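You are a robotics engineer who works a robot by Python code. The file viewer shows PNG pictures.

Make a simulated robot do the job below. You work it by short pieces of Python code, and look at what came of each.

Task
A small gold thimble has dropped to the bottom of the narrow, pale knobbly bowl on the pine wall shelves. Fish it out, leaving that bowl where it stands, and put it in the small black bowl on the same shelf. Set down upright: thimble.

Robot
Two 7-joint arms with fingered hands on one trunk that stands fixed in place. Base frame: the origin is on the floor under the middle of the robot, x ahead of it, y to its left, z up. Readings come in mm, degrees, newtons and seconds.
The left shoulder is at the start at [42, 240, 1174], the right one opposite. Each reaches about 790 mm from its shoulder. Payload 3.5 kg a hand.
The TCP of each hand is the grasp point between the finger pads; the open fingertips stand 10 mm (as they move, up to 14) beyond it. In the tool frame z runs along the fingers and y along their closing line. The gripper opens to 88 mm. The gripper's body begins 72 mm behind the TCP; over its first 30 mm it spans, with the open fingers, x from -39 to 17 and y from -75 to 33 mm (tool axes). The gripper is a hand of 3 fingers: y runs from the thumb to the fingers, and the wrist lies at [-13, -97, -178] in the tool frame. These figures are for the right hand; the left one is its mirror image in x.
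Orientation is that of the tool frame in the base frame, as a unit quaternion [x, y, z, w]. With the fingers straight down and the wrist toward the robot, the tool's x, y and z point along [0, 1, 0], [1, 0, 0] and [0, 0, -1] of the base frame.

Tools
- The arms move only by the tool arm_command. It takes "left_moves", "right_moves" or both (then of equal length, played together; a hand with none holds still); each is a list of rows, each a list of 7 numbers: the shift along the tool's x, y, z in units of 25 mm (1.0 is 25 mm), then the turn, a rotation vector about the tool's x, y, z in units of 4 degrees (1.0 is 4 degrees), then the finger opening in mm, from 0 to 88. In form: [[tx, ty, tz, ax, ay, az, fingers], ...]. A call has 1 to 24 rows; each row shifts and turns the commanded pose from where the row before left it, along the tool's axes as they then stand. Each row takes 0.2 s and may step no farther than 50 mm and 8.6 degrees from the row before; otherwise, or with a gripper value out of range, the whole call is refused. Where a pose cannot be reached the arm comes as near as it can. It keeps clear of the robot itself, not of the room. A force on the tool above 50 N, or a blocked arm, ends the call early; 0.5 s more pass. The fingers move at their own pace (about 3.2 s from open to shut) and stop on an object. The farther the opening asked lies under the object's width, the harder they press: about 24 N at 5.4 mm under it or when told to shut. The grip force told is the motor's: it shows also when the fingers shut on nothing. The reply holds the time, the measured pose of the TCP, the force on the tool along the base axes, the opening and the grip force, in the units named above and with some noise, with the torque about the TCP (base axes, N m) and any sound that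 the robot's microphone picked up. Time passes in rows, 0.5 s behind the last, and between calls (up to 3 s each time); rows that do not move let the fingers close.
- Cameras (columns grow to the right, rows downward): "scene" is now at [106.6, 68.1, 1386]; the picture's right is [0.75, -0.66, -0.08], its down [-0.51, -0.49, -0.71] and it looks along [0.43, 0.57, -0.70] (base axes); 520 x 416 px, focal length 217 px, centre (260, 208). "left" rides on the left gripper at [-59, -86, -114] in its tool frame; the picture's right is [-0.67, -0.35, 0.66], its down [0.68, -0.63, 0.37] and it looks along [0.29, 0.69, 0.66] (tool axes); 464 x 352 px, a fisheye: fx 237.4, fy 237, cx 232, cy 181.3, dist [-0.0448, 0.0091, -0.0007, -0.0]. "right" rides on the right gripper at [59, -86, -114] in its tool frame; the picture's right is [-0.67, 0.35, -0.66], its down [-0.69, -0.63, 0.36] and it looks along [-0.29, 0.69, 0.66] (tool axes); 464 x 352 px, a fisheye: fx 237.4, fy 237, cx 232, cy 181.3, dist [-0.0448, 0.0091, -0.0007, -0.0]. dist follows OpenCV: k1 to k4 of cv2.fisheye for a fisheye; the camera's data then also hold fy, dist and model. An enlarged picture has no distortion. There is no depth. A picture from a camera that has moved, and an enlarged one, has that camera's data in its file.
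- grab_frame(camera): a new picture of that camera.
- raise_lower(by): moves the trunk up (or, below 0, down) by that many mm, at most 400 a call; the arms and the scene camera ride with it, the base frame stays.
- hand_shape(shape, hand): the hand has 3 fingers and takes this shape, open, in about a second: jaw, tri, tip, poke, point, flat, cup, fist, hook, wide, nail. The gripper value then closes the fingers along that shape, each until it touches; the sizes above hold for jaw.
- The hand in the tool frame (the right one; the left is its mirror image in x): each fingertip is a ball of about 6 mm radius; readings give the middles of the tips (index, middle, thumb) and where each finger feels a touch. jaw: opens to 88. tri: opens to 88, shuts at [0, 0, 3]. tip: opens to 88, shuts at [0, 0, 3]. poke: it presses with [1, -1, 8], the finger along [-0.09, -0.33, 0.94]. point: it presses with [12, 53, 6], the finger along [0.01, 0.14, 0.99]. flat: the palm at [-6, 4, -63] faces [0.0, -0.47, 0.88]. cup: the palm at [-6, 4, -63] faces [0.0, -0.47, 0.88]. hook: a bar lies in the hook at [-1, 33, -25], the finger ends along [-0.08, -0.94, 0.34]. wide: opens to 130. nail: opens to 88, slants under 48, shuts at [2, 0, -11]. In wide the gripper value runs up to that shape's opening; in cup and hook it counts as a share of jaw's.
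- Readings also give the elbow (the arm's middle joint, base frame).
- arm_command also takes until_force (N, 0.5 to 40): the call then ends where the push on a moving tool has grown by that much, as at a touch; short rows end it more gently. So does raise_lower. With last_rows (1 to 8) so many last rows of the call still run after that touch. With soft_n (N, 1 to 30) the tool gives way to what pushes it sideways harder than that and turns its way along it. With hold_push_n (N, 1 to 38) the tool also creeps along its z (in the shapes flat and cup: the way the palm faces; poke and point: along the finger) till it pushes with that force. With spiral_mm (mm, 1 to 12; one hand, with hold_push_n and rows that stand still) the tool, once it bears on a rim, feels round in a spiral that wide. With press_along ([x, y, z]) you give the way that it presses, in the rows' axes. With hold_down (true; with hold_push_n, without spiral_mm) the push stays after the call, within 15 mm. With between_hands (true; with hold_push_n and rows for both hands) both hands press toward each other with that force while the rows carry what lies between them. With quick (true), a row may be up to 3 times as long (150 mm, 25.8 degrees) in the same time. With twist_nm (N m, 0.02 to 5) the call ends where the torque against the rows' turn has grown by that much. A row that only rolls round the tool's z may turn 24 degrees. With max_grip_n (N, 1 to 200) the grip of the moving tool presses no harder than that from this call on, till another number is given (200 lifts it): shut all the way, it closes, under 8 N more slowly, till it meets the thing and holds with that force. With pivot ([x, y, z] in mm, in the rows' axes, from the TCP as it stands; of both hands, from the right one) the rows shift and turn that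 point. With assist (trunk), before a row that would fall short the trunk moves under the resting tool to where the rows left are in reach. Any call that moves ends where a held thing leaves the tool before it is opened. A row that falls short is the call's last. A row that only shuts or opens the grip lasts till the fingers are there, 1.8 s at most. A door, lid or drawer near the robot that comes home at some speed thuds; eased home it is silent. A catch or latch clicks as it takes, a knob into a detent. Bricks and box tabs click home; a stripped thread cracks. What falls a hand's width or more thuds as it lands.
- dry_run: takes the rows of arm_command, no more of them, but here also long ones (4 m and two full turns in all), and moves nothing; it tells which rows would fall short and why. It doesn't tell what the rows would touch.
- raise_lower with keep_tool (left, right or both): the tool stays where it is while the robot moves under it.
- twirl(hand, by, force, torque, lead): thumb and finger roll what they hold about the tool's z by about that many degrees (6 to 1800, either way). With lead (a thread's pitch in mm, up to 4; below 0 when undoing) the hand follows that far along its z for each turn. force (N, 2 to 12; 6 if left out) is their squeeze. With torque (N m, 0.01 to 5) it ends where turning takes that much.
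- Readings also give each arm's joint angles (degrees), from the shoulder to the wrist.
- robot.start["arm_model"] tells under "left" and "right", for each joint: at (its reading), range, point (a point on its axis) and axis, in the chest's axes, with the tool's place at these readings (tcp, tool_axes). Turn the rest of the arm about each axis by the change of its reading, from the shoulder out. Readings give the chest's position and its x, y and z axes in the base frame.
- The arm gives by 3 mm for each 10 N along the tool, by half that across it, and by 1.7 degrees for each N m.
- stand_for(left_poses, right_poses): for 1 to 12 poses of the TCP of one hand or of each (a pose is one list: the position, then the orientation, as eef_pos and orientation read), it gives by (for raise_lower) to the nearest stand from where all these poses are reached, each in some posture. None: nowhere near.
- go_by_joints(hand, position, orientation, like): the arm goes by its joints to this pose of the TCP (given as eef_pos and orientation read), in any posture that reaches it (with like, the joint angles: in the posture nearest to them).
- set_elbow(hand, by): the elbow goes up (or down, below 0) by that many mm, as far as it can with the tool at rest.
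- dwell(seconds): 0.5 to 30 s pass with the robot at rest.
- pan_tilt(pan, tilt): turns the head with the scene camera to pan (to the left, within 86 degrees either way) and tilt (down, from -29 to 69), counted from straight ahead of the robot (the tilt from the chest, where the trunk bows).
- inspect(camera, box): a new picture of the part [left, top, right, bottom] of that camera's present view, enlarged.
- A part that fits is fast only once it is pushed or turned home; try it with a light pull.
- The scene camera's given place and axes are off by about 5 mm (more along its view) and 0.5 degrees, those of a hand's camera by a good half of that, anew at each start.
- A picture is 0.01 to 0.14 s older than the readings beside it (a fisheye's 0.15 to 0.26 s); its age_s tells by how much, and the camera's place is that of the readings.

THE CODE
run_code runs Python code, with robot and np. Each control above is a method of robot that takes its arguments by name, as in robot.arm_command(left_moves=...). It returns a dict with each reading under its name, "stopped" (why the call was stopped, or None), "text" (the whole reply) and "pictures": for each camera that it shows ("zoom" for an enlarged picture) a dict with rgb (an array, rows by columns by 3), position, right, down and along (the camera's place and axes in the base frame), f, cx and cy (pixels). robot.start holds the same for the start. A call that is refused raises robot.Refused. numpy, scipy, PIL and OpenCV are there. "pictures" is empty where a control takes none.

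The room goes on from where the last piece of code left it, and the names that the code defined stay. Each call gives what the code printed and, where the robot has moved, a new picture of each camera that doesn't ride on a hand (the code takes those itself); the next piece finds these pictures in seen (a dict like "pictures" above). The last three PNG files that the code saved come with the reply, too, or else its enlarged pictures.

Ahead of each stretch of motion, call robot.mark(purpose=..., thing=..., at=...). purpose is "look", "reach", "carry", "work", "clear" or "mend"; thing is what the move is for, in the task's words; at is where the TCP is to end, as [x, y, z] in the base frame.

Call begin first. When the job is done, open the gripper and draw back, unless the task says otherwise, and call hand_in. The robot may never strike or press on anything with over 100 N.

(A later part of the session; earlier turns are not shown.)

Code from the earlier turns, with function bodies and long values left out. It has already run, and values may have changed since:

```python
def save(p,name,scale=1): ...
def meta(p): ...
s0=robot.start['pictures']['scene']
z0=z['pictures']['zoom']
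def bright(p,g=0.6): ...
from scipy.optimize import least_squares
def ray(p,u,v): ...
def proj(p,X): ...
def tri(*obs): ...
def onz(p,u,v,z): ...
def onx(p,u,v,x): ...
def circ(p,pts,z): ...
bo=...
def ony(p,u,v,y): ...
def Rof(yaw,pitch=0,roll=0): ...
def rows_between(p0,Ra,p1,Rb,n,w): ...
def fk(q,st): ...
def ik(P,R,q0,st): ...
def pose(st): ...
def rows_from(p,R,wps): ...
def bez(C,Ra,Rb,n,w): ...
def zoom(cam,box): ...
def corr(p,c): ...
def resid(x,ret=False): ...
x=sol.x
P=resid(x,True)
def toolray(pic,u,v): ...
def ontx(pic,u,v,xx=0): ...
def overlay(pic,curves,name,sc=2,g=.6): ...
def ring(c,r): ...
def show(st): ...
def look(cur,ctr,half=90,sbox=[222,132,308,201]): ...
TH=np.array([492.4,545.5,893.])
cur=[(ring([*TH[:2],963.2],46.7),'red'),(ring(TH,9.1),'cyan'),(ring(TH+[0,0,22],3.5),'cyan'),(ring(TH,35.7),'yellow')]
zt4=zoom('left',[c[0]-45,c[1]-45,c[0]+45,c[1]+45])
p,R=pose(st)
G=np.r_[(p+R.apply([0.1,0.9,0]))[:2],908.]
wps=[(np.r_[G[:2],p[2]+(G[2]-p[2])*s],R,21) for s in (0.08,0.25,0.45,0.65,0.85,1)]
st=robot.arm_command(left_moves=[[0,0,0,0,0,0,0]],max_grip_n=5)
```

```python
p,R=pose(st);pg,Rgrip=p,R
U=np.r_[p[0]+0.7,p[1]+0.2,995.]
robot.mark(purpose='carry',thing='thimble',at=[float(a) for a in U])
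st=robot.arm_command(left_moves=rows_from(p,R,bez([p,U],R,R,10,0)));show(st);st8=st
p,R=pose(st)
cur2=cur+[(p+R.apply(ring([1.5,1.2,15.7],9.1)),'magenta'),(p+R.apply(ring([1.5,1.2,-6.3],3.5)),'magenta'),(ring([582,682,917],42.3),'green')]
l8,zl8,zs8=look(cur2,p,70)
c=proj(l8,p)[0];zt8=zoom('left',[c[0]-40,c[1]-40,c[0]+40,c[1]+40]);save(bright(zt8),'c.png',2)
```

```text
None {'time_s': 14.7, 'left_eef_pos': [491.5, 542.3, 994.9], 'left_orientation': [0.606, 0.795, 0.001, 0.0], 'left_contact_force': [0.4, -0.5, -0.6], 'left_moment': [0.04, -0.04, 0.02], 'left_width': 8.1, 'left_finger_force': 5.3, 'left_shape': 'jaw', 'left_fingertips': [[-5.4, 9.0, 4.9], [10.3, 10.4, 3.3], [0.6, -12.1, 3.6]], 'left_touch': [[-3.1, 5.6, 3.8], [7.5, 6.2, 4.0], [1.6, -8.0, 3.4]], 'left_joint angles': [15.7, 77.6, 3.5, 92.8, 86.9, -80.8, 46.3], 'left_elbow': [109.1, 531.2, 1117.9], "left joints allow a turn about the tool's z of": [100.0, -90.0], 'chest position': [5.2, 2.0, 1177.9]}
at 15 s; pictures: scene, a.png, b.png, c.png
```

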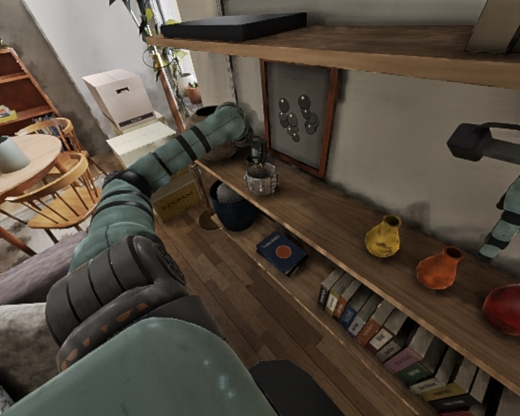

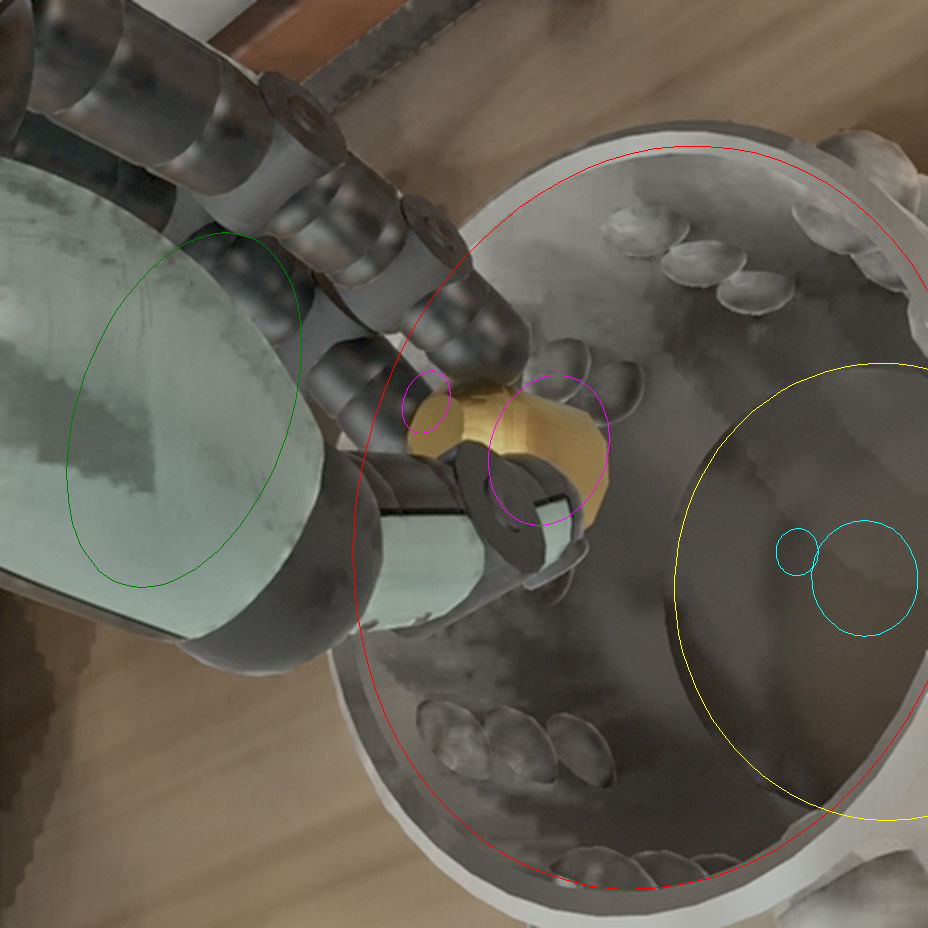

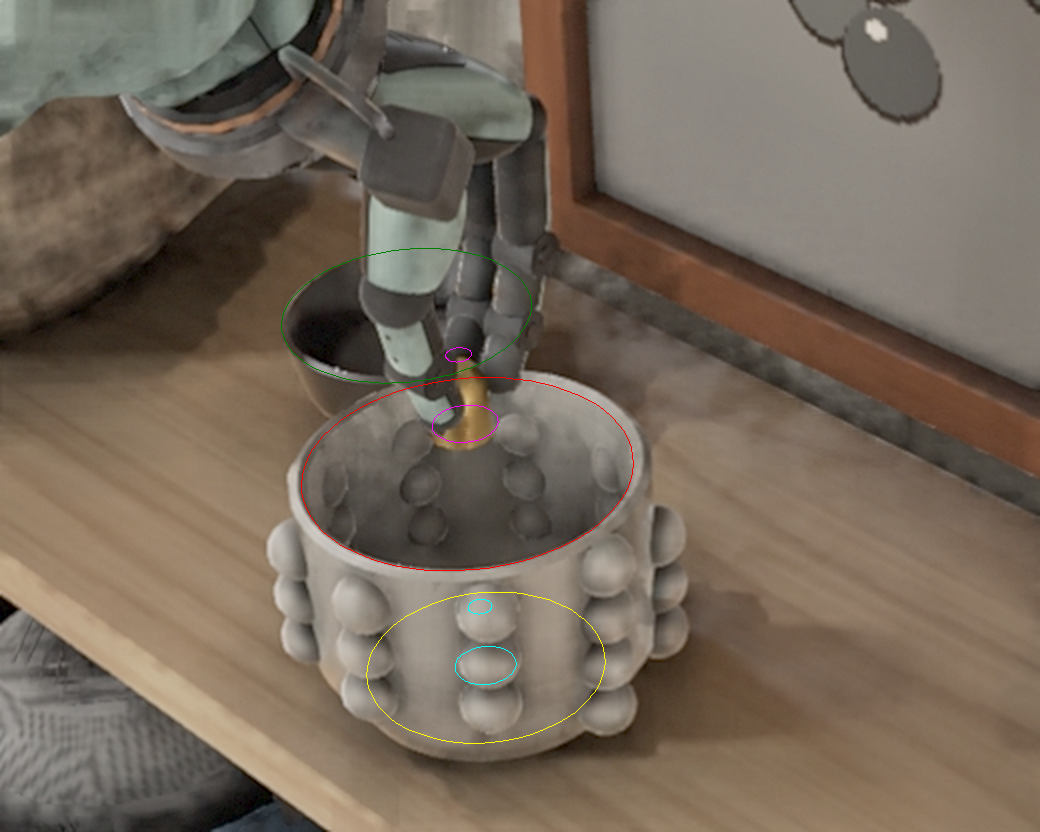

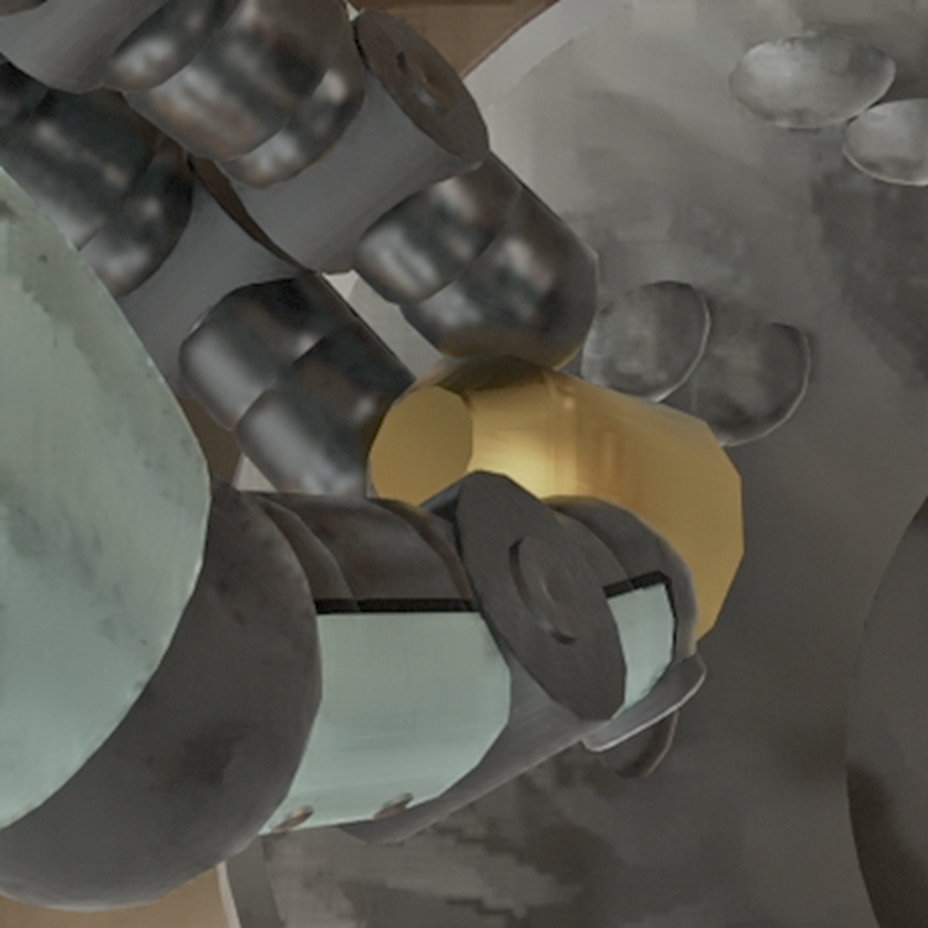

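```python
S=corr(s0,x[:6])
for xx in (520,550): 
    c=onx(S,428/2,268/2,xx);print('vase',c,np.linalg.norm(onx(S,428/2,268/2,xx)-S['position'])*np.linalg.norm(ray(S,428/2,268/2)[1]-ray(S,486/2,268/2)[1]))
p,R=pose(st)
Rp=Rof(45)
B=np.array([582.,682.]);Bt=B-Rp.apply([2,0,0])[:2]
H3=np.r_[Bt,950.]
wps=bez([p,[520,585,1000],[Bt[0]-8,Bt[1]-12,1000],H3],R,Rp,14,0)
for a,_,_ in wps: print(a,round(np.hypot(*(a[:2]-TH[:2]))))
rows=rows_from(p,R,wps)
d=robot.dry_run(left_moves=rows_from(p,R,wps+[(np.r_[Bt,z],Rp,0) for z in (930,915,903)]))['text'];print(d)
```

```text
vase [520.   869.42 986.02] 122.2737481125105
vase [550.   928.05 957.05] 131.200378564157
[492.76 544.19 995.12] 1
[496.47 549.75 995.69] 6
[502.6  558.95 996.42] 17
[511.04 571.64 996.98] 32
[521.45 587.29 996.95] 51
[533.13 604.86 995.81] 72
[545.14 622.96 993.11] 94
[556.47 640.01 988.54] 114
[566.17 654.62 982.09] 132
[573.64 665.88 974.19] 145
[578.72 673.53 965.69] 154
[581.66 677.95 957.86] 160
[583.03 680.02 952.15] 162
[583.41 680.59 950.  ] 163
left hand would fall short: row 16 (row 16: the arm is stretched; short by 7.0 mm and 0.0 degrees; the last pose is in reach with the trunk moved by -150.0 mm; with assist the robot looks for a place from which the rows are in reach)
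left fingertips at the last pose, as now bent (base frame): [[593.0, 685.0, 899.0], [583.0, 695.0, 900.0], [574.0, 673.0, 900.0]]
at 15 s; pictures: scene
```

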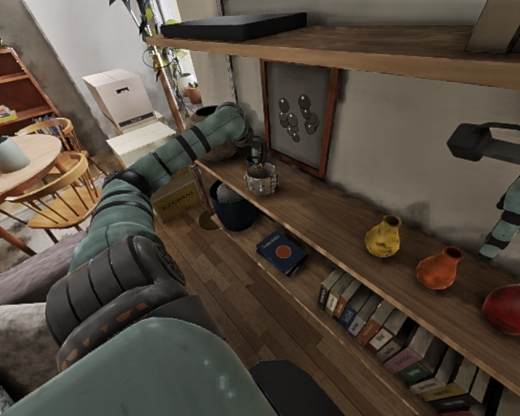

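```python
u=np.array([540,442.]);u/=np.linalg.norm(u)
def plan(off,yaw,pitch):
    Rp=Rof(yaw,pitch);Bt=B-off*u-Rp.apply([2,0,16])[:2];H3=np.r_[Bt,945.]
    wps=bez([p,[520,585,1000],[Bt[0]-8,Bt[1]-12,1003],H3],R,Rp,14,0)
    return Rp,Bt,H3,wps
for off,yaw,pitch in [(0,47,0),(0,47,-2),(0,47,-3),(4,47,0),(4,47,-2),(7,47,0),(7,47,-2),(10,47,0)]:
    Rp,Bt,H3,wps=plan(off,yaw,pitch)
    d=robot.dry_run(left_moves=rows_from(p,R,wps+[(np.r_[Bt,z],Rp,0) for z in np.arange(940,899,-5)]))['text']
    q,e=ik(np.r_[Bt,908],Rp,np.array([50,60,-17,30,63,-70,45.]),st)
    print(off,yaw,pitch,d.split('left fingertips')[0][:130],q,e)
```

```text
0 47 0 left hand would fall short: row 21 (row 21: the arm is stretched; short by 5.0 mm and 0.0 degrees; the last pose is in reach with  [ 64.79  55.89 -29.22  10.99  66.2  -54.44  30.25] 4.681714253188583
0 47 -2 every row is in reach
 [ 61.13  56.11 -20.83  16.47  57.99 -55.3   33.33] 0.05948961152988529
0 47 -3 every row is in reach
 [ 57.2   57.43 -20.27  23.31  57.38 -56.88  37.85] 0.016497695013162245
4 47 0 every row is in reach
 [ 64.34  55.39 -22.43  11.22  60.41 -55.49  30.02] 1.2063478660299634
4 47 -2 every row is in reach
 [ 56.37  57.83 -19.7   24.96  58.13 -58.94  38.8 ] 0.012070968483631067
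7 47 0 every row is in reach
 [ 59.83  56.81 -19.79  19.23  59.21 -59.23  35.03] 0.03248202108723476
7 47 -2 every row is in reach
 [ 54.11  58.65 -19.14  28.91  58.29 -60.59  41.32] 0.005296291712841603
10 47 0 every row is in reach
 [ 56.63  57.95 -19.06  24.87  59.53 -61.62  38.6 ] 0.011696135440689476
at 15 s; pictures: scene
```

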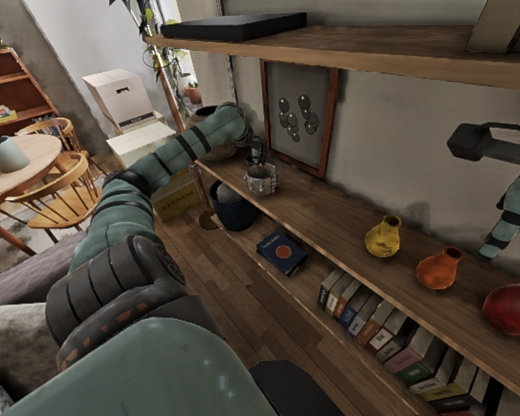

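```python
Rp,Bt,H3,wps=plan(5,46,-2)
robot.mark(purpose='carry',thing='thimble',at=[float(Bt[0]),float(Bt[1]),908.])
st=robot.arm_command(left_moves=rows_from(p,R,wps));show(st);st9=st;print(H3)
p,R=pose(st)
cur2=[cur[0],(p+R.apply(ring([2,-0.3,15.7],9.1)),'magenta'),(ring([582,682,917],42.3),'green'),(ring([*(p+R.apply([2,-0.3,15.7]))[:2],892],9.1),'cyan')]
l9,zl9,zs9=look(cur2,[582,682,915],80,[215,115,301,184])
save(bright(zl9,.5),'c.png',2)
```

```text
None {'time_s': 18.6, 'left_eef_pos': [579.2, 677.6, 945.2], 'left_orientation': [0.376, 0.927, 0.017, 0.004], 'left_contact_force': [-0.5, -0.2, -0.5], 'left_moment': [0.03, 0.02, -0.02], 'left_width': 8.1, 'left_finger_force': 4.9, 'left_shape': 'jaw', 'left_fingertips': [[-4.2, 9.1, 3.9], [10.3, 10.4, 3.3], [0.6, -12.1, 3.6]], 'left_touch': [[-3.3, 6.1, 4.1], [6.7, 6.3, 4.1], [1.3, -7.6, 3.2]], 'left_joint angles': [53.5, 61.6, -15.1, 35.5, 59.4, -68.3, 42.8], 'left_elbow': [248.0, 468.1, 1116.9], "left joints allow a turn about the tool's z of": [20.0, -30.0], 'chest position': [4.8, 1.3, 1178.2]}
[579.18 677.04 945.  ]
at 19 s; pictures: scene, a.png, b.png, c.png
```

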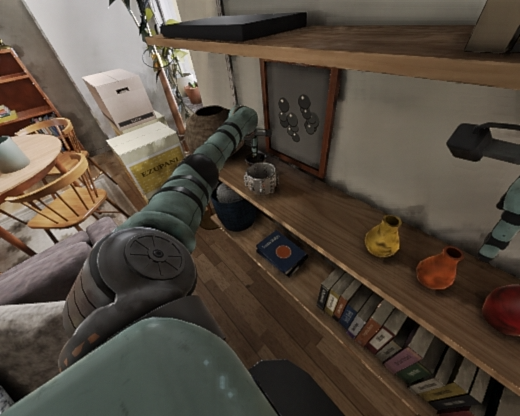

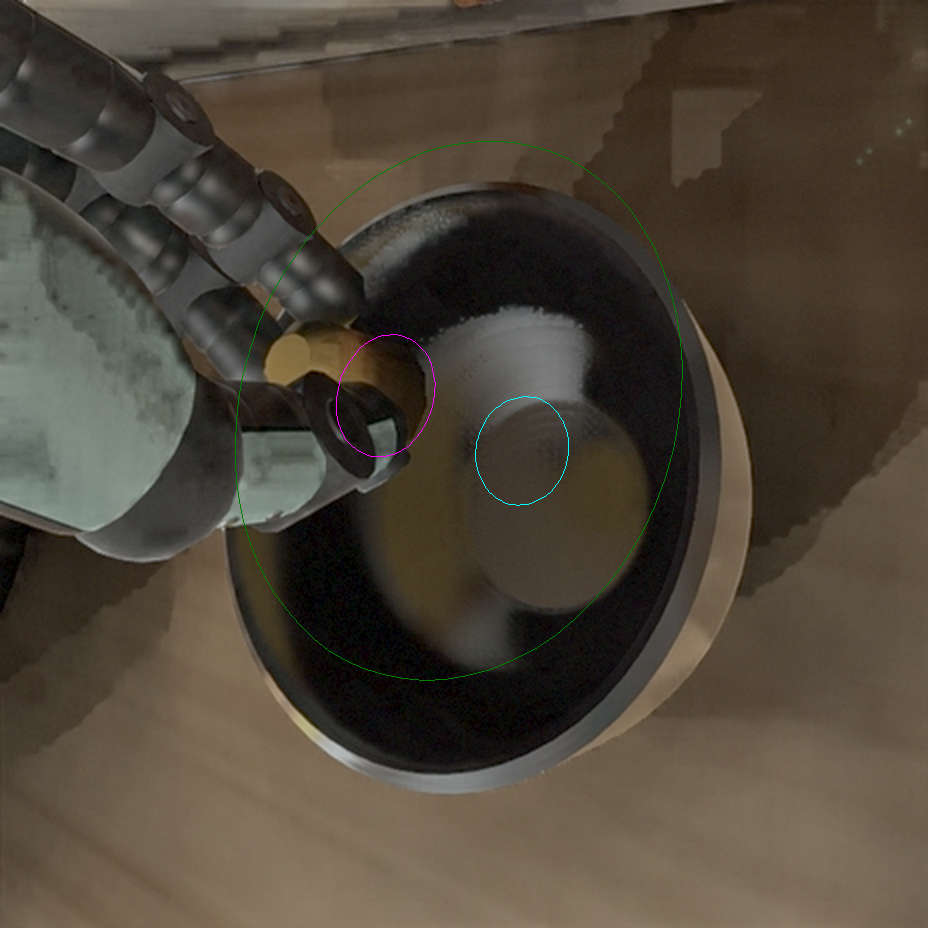

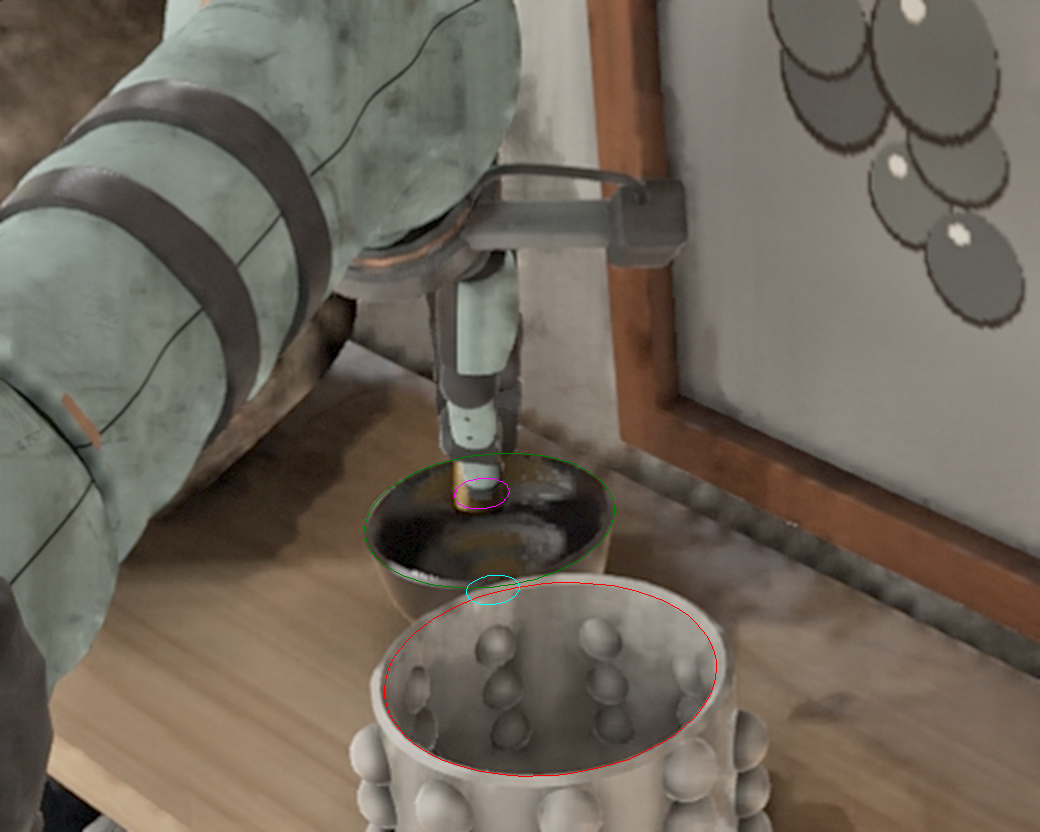

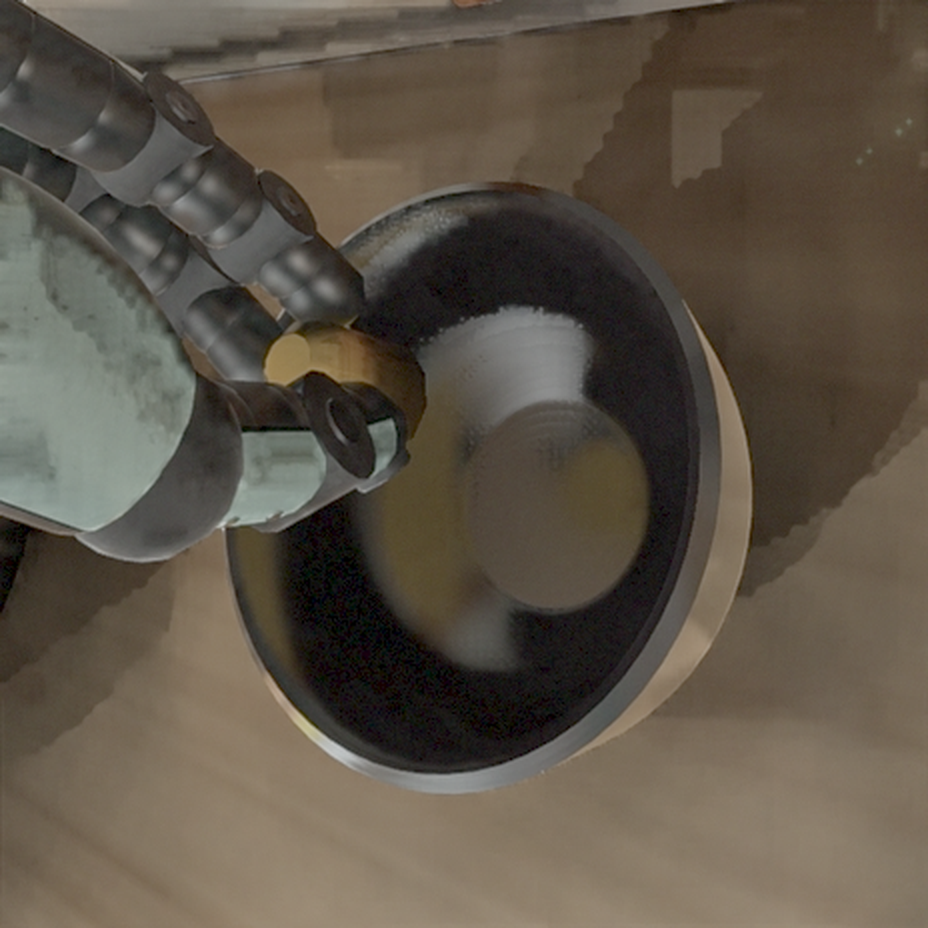

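```python
L9=corr(zl9,x[6:12])
ro=np.array([(345,238),(410,199),(490,181),(570,196),(640,245),(690,315),(720,420),(716,520),(680,630),(620,715),(540,772),(450,793),(380,780),(320,745)])/2
fb=np.array([(500,420),(555,401),(610,418),(645,470),(648,520),(620,580),(560,610),(510,597),(478,565)])/2
for z in (917,921,924,927,930,933): print(z,circ(L9,ro,z),circ(P['z0'],bo,z)[0])
for z in (885,890,895,900): print(z,circ(L9,fb,z))
T8=corr(zt8,x[6:12]);p8,R8=pose(st8)
for z in (-6.3,-5): print('top',R8.inv().apply(onz(T8,421/2,446/2,p8[2]-z)-p8))
b8=np.array([(705,423),(740,480),(744,550),(715,622)])/2
for z in (15.7,17):
    Q=np.array([onz(T8,u_,v_,p8[2]-z)[:2] for u_,v_ in b8]);r=least_squares(lambda q:np.hypot(*(Q-q).T)-9.1,p8[:2]);print('base',R8.inv().apply(np.r_[r.x,p8[2]-z]-p8))
```

```text
917 (array([571.84, 678.16,  45.13]), np.float64(0.08788438039475317)) [582.12 682.21  42.31]
921 (array([571.45, 675.05,  43.85]), np.float64(0.08539880678619464)) [578.05 676.92  41.95]
924 (array([571.16, 672.72,  42.9 ]), np.float64(0.08353462657974284)) [575.01 672.95  41.68]
927 (array([570.87, 670.39,  41.94]), np.float64(0.08167044637330707)) [571.96 668.99  41.41]
930 (array([570.58, 668.05,  40.98]), np.float64(0.07980626616688927)) [568.92 665.02  41.13]
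933 (array([570.29, 665.72,  40.02]), np.float64(0.07794208596042738)) [565.87 661.05  40.86]
885 (array([571.19, 676.21,  17.54]), np.float64(0.2501683814462319))
890 (array([570.81, 673.09,  17.04]), np.float64(0.24295605573137402))
895 (array([570.43, 669.98,  16.53]), np.float64(0.23574373001653917))
900 (array([570.06, 666.87,  16.02]), np.float64(0.2285314043017146))
top [ 1.59 -2.35 -6.3 ]
top [ 2.33 -1.3  -5.  ]
base [ 3.2 -1.8 15.7]
base [ 3.73 -0.98 17.  ]
at 19 s; pictures: none, as the robot has not moved
```

```python
p,R=pose(st)
B=np.array([570.8,670.0])
Rp=Rof(46,0)
Bt=B-Rp.apply([3.2,-1.5,16.3])[:2]
wps=bez([p,[*Bt,938],[*Bt,917]],R,Rp,6,0)+[(np.r_[Bt,z],Rp,0) for z in np.arange(915.8,904,-1.2)]
rows=rows_from(p,R,wps)
d=robot.dry_run(left_moves=rows)['text'];print(d);assert 'every row' in d
robot.mark(purpose='carry',thing='thimble',at=[float(Bt[0]),float(Bt[1]),911.])
st=robot.arm_command(left_moves=rows,until_force=1.5);show(st);st10=st;print(Bt)
p,R=pose(st)
cur3=[(ring([*B,927],41.8),'green'),(ring([*B,895],9.1),'cyan'),(ring([*B,895],16.5),'yellow')]
l10,zl10,zs10=look(cur3,[*B,915],85,[215,115,301,184])
c=proj(l10,p)[0];zt10=zoom('left',[c[0]-40,c[1]-40,c[0]+40,c[1]+40]);save(bright(zt10,.5),'c.png',2)
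```

```text
every row is in reach
left fingertips at the last pose, as now bent (base frame): [[584.0, 672.0, 901.0], [574.0, 683.0, 902.0], [566.0, 660.0, 902.0]]
stopped in row 14 (left hand): the force on the tool changed by as much as was asked; the commanded pose now lies on the row's line, as far along as the tool got {'time_s': 22.2, 'left_eef_pos': [574.2, 668.2, 909.6], 'left_orientation': [0.371, 0.929, -0.002, 0.001], 'left_contact_force': [-0.8, -0.9, 0.8], 'left_moment': [0.02, 0.01, 0.01], 'left_width': 11.5, 'left_finger_force': 5.2, 'left_shape': 'jaw', 'left_fingertips': [[-5.4, 9.2, 3.2], [10.3, 10.4, 3.3], [0.8, -12.9, 1.9]], 'left_touch': [[-2.4, 6.2, 2.6], [6.3, 6.5, 3.9], [2.4, -7.6, 2.3]], 'left_joint angles': [51.5, 59.4, -15.2, 34.4, 59.0, -66.5, 43.5], 'left_elbow': [246.8, 462.5, 1104.2], "left joints allow a turn about the tool's z of": [20.0, -30.0], 'chest position': [4.5, 1.0, 1178.2]}
[574.14 668.86]
at 22 s; pictures: scene, a.png, b.png, c.png
```

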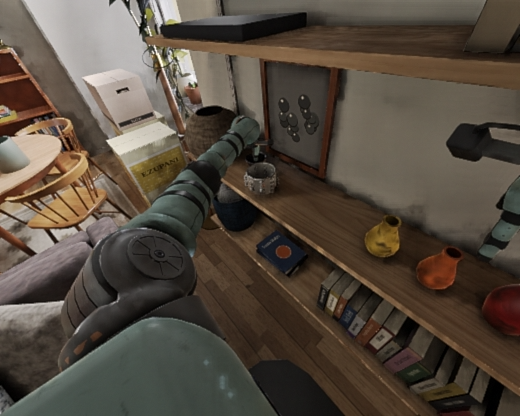

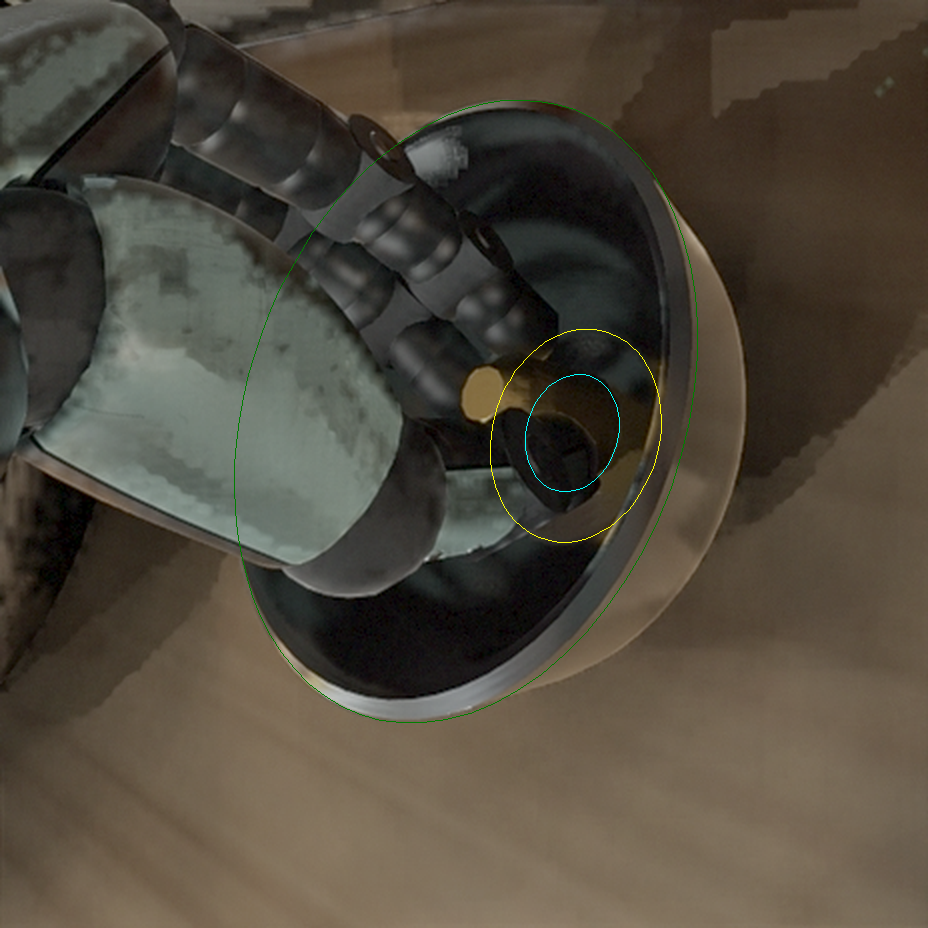

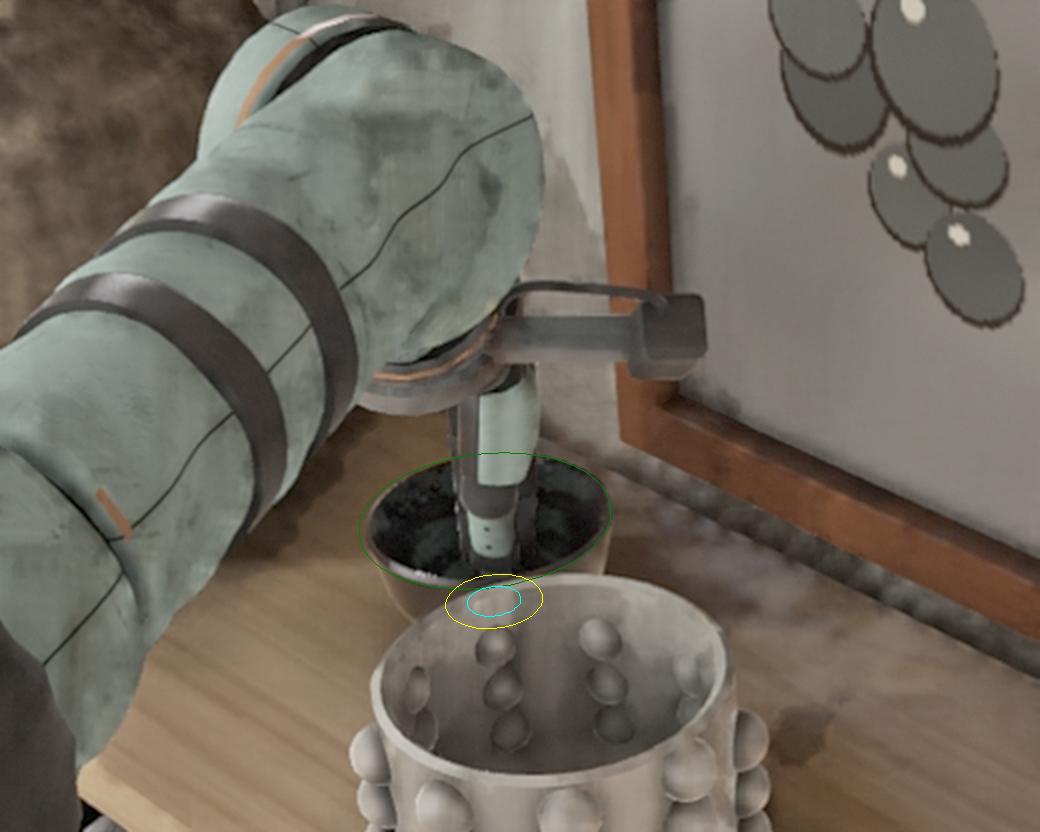

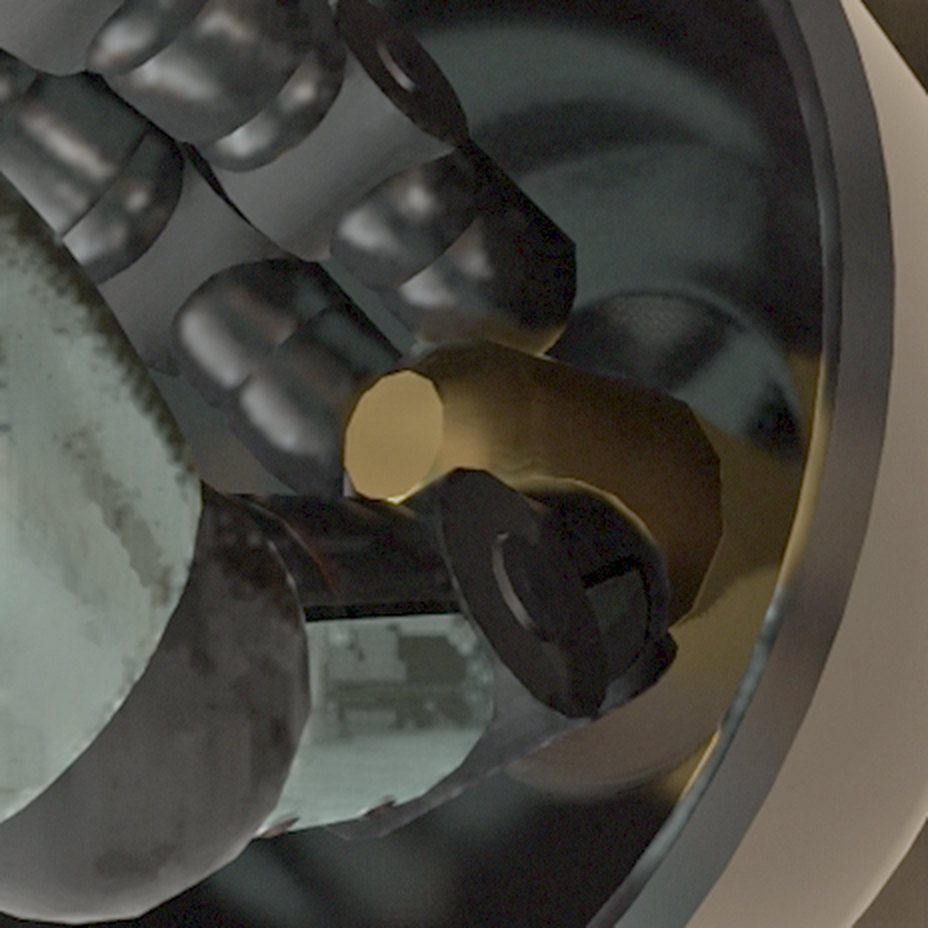

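```python
p,R=pose(st)
sh=R.apply([0,-1.3,0])
wps=[(p,R,17),(p+sh+[0,0,1],R,20),(p+sh+[0,0,4],R,20),(p+sh+[0,0,9],R,24),(p+sh+[0,0,17],R,28),(p+sh+[0,0,30],R,34),(p+sh+[0,0,46],R,40),(p+sh+[0,0,62],R,40),(p+sh+[0,0,74],R,40),(p+sh+[0,0,80],R,40)]
robot.mark(purpose='clear',thing='thimble',at=[float(a) for a in wps[-1][0]])
st=robot.arm_command(left_moves=rows_from(p,R,wps));show(st);st11=st
l11,zl11,zs11=look(cur3+[(ring([*B,917],3.5),'cyan')],[*B,915],65,[215,115,301,184])
save(bright(zl11,.5),'c.png',2)
```

```text
None {'time_s': 25.2, 'left_eef_pos': [572.5, 666.7, 991.8], 'left_orientation': [0.371, 0.929, -0.002, 0.001], 'left_contact_force': [-0.1, 0.1, -0.2], 'left_moment': [0.01, 0.0, -0.03], 'left_width': 39.1, 'left_finger_force': 0.0, 'left_shape': 'jaw', 'left_fingertips': [[-5.2, 26.2, 2.9], [9.3, 26.2, 3.5], [-0.5, -27.0, 1.4]], 'left_joint angles': [53.8, 64.5, -12.0, 42.8, 63.2, -80.6, 48.7], 'left_elbow': [241.6, 473.6, 1125.9], "left joints allow a turn about the tool's z of": [30.0, -30.0], 'chest position': [4.7, 1.2, 1178.2]}
at 25 s; pictures: scene, a.png, b.png, c.png
```

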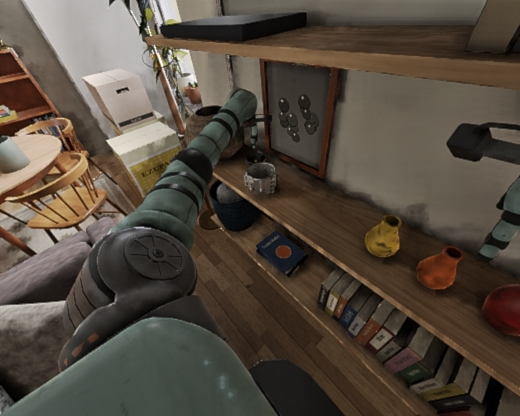

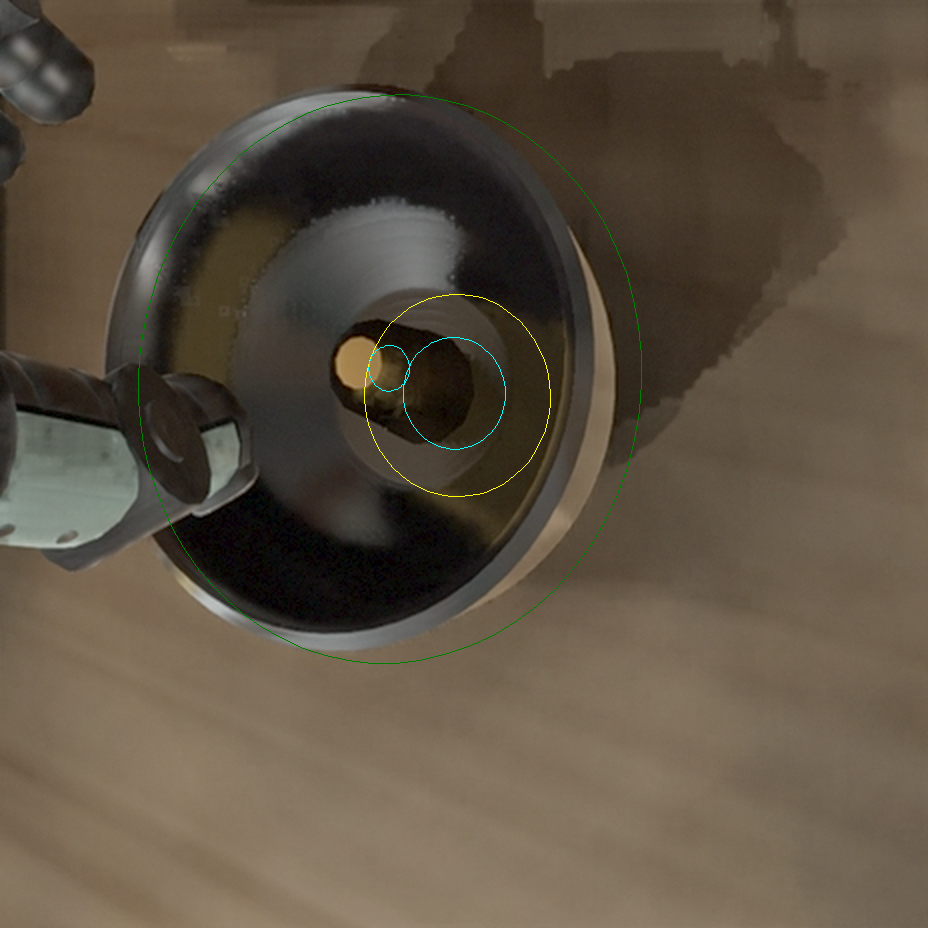

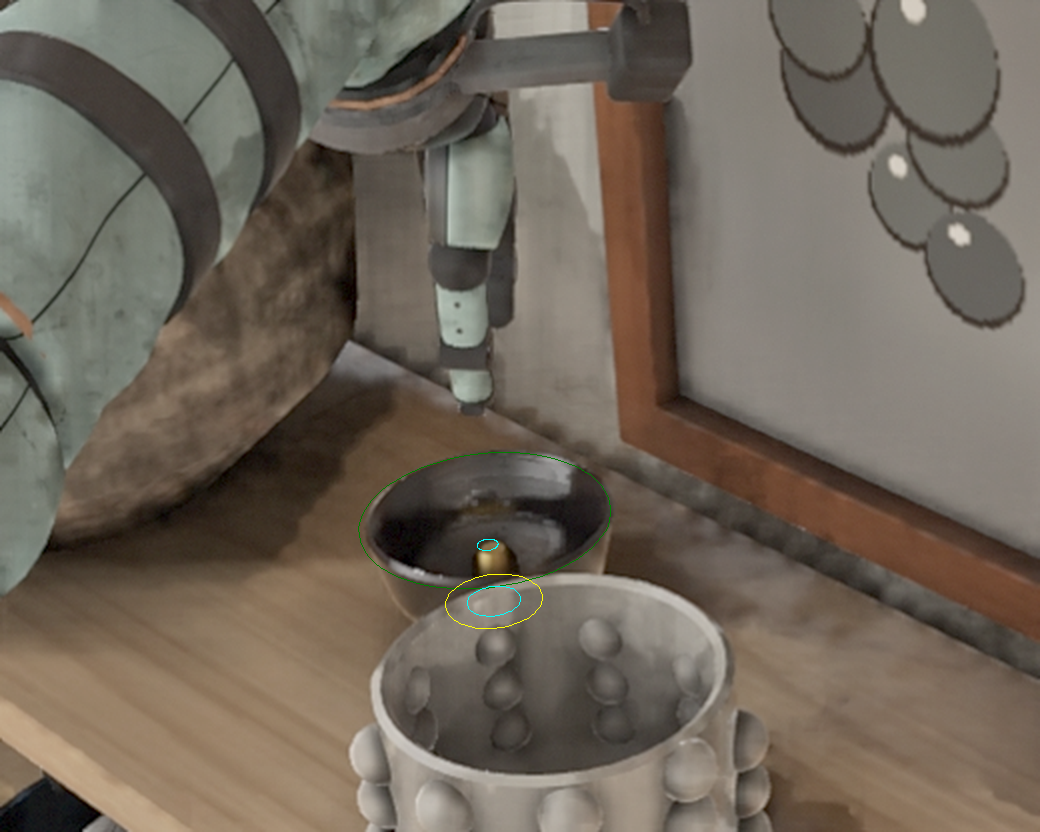

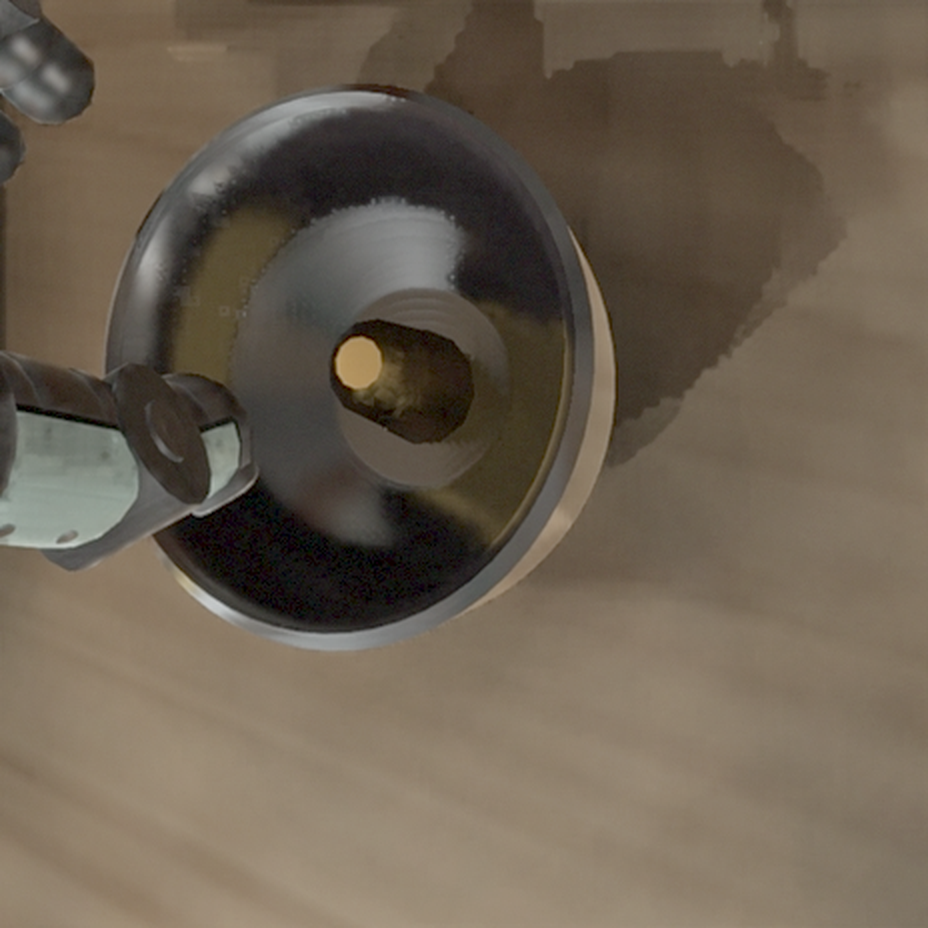

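```python
p,R=pose(st)
E=[365,480,1050]
wps=bez([p,[545,638,1040],[450,555,1045],E],R,Rof(30),12,88)
rows=rows_from(p,R,wps)
d=robot.dry_run(left_moves=rows)['text'];print(d);assert 'every row' in d
robot.mark(purpose='clear',thing='thimble',at=E)
st=robot.arm_command(left_moves=rows);show(st)
zE=zoom('scene',[220,135,305,203]);save(bright(zE),'a.png',2);save(bright(z0),'b.png',2)
print(meta(zE))
```

```text
every row is in reach
left fingertips at the last pose, as now bent (base frame): [[389.0, 490.0, 1044.0], [382.0, 502.0, 1044.0], [341.0, 468.0, 1045.0]]
None {'time_s': 28.6, 'left_eef_pos': [363.8, 482.7, 1046.8], 'left_orientation': [0.5, 0.866, 0.001, 0.001], 'left_contact_force': [-0.4, 0.7, 0.1], 'left_moment': [0.0, -0.04, 0.03], 'left_width': 82.1, 'left_finger_force': 0.1, 'left_shape': 'jaw', 'left_fingertips': [[-4.5, 46.3, 2.7], [8.9, 50.2, 3.4], [0.0, -50.0, 1.1]], 'left_joint angles': [-16.6, 78.3, 38.7, 127.1, 94.5, -104.9, 85.5], 'left_elbow': [20.0, 539.1, 1133.3], "left joints allow a turn about the tool's z of": [110.0, -90.0], 'chest position': [5.1, 1.5, 1178.2]}
{'position': array([ 106.1,   68.2, 1386.8]), 'right': array([ 0.75, -0.66, -0.08]), 'down': array([-0.51, -0.49, -0.71]), 'along': array([ 0.43,  0.57, -0.7 ]), 'f': 1325.9, 'cx': 244.7, 'cy': 446.6, 'age_s': 0.11}
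at 29 s; pictures: scene, a.png, b.png
```

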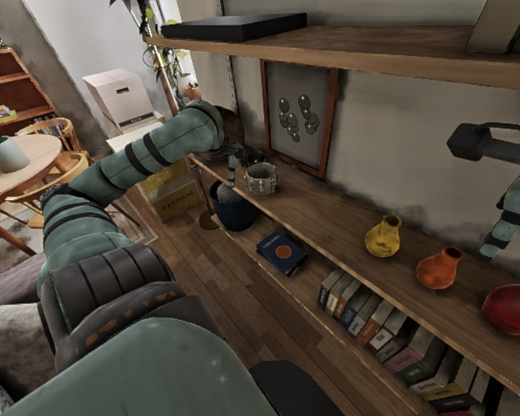

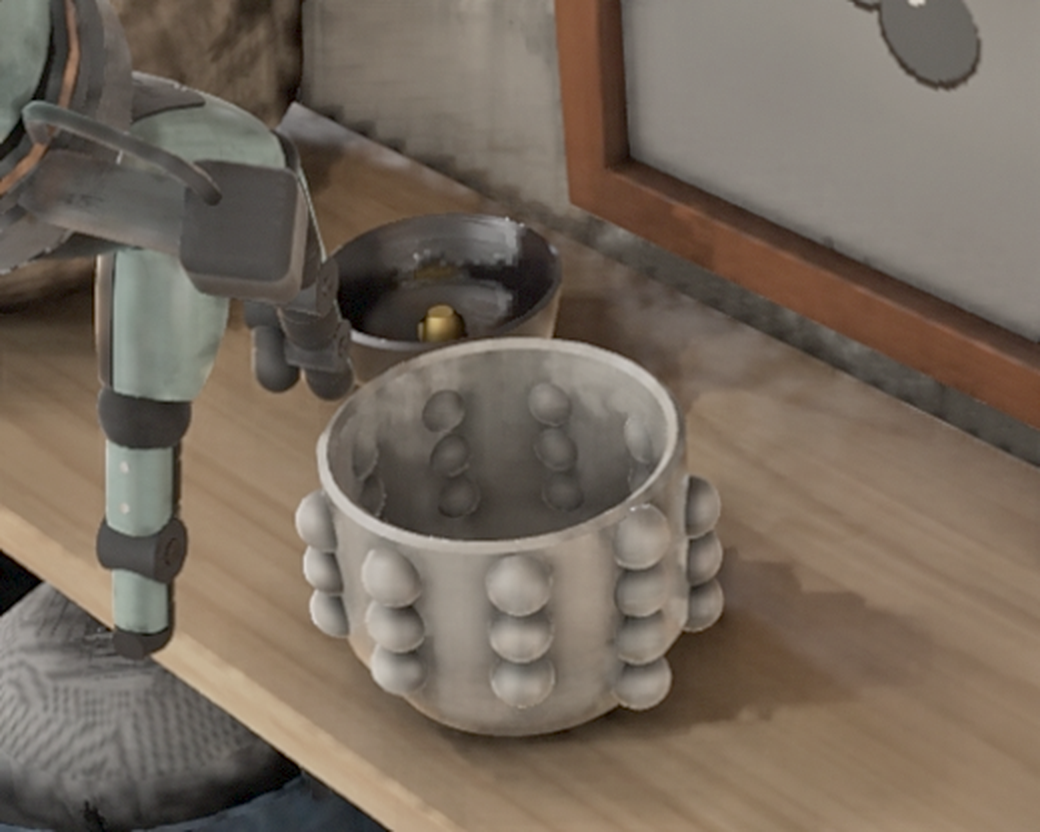

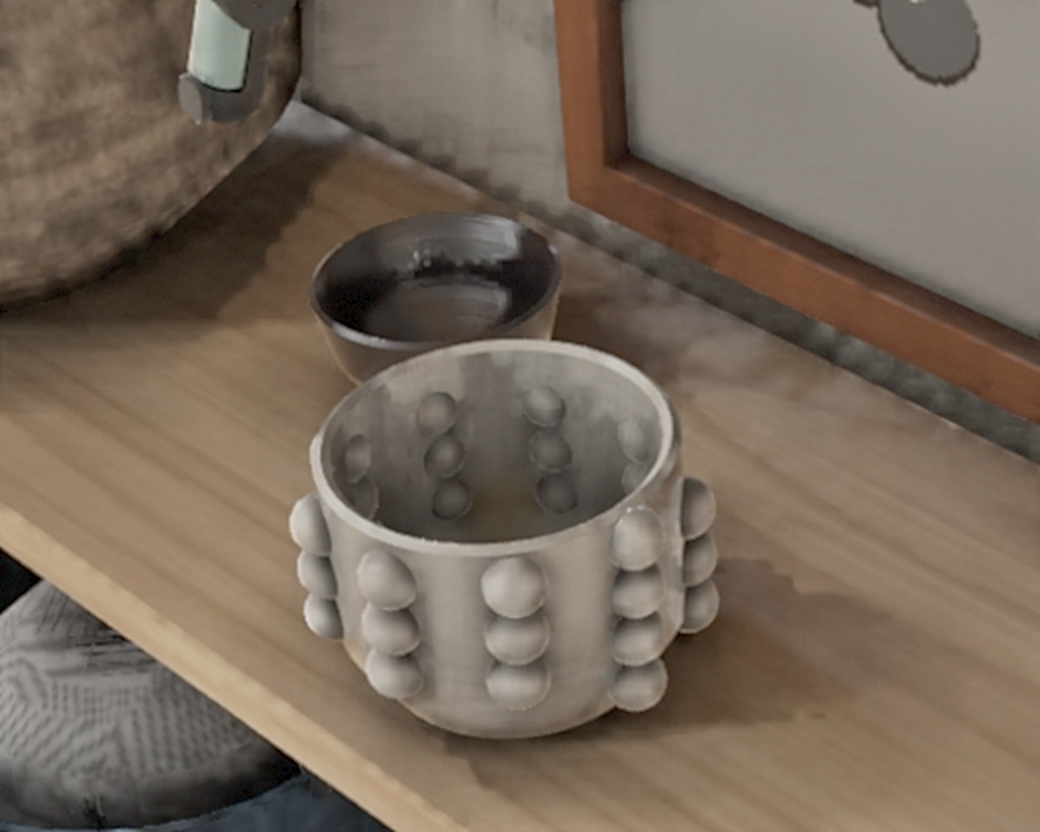

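Request:
hand_in()

```text
Handed in.
```

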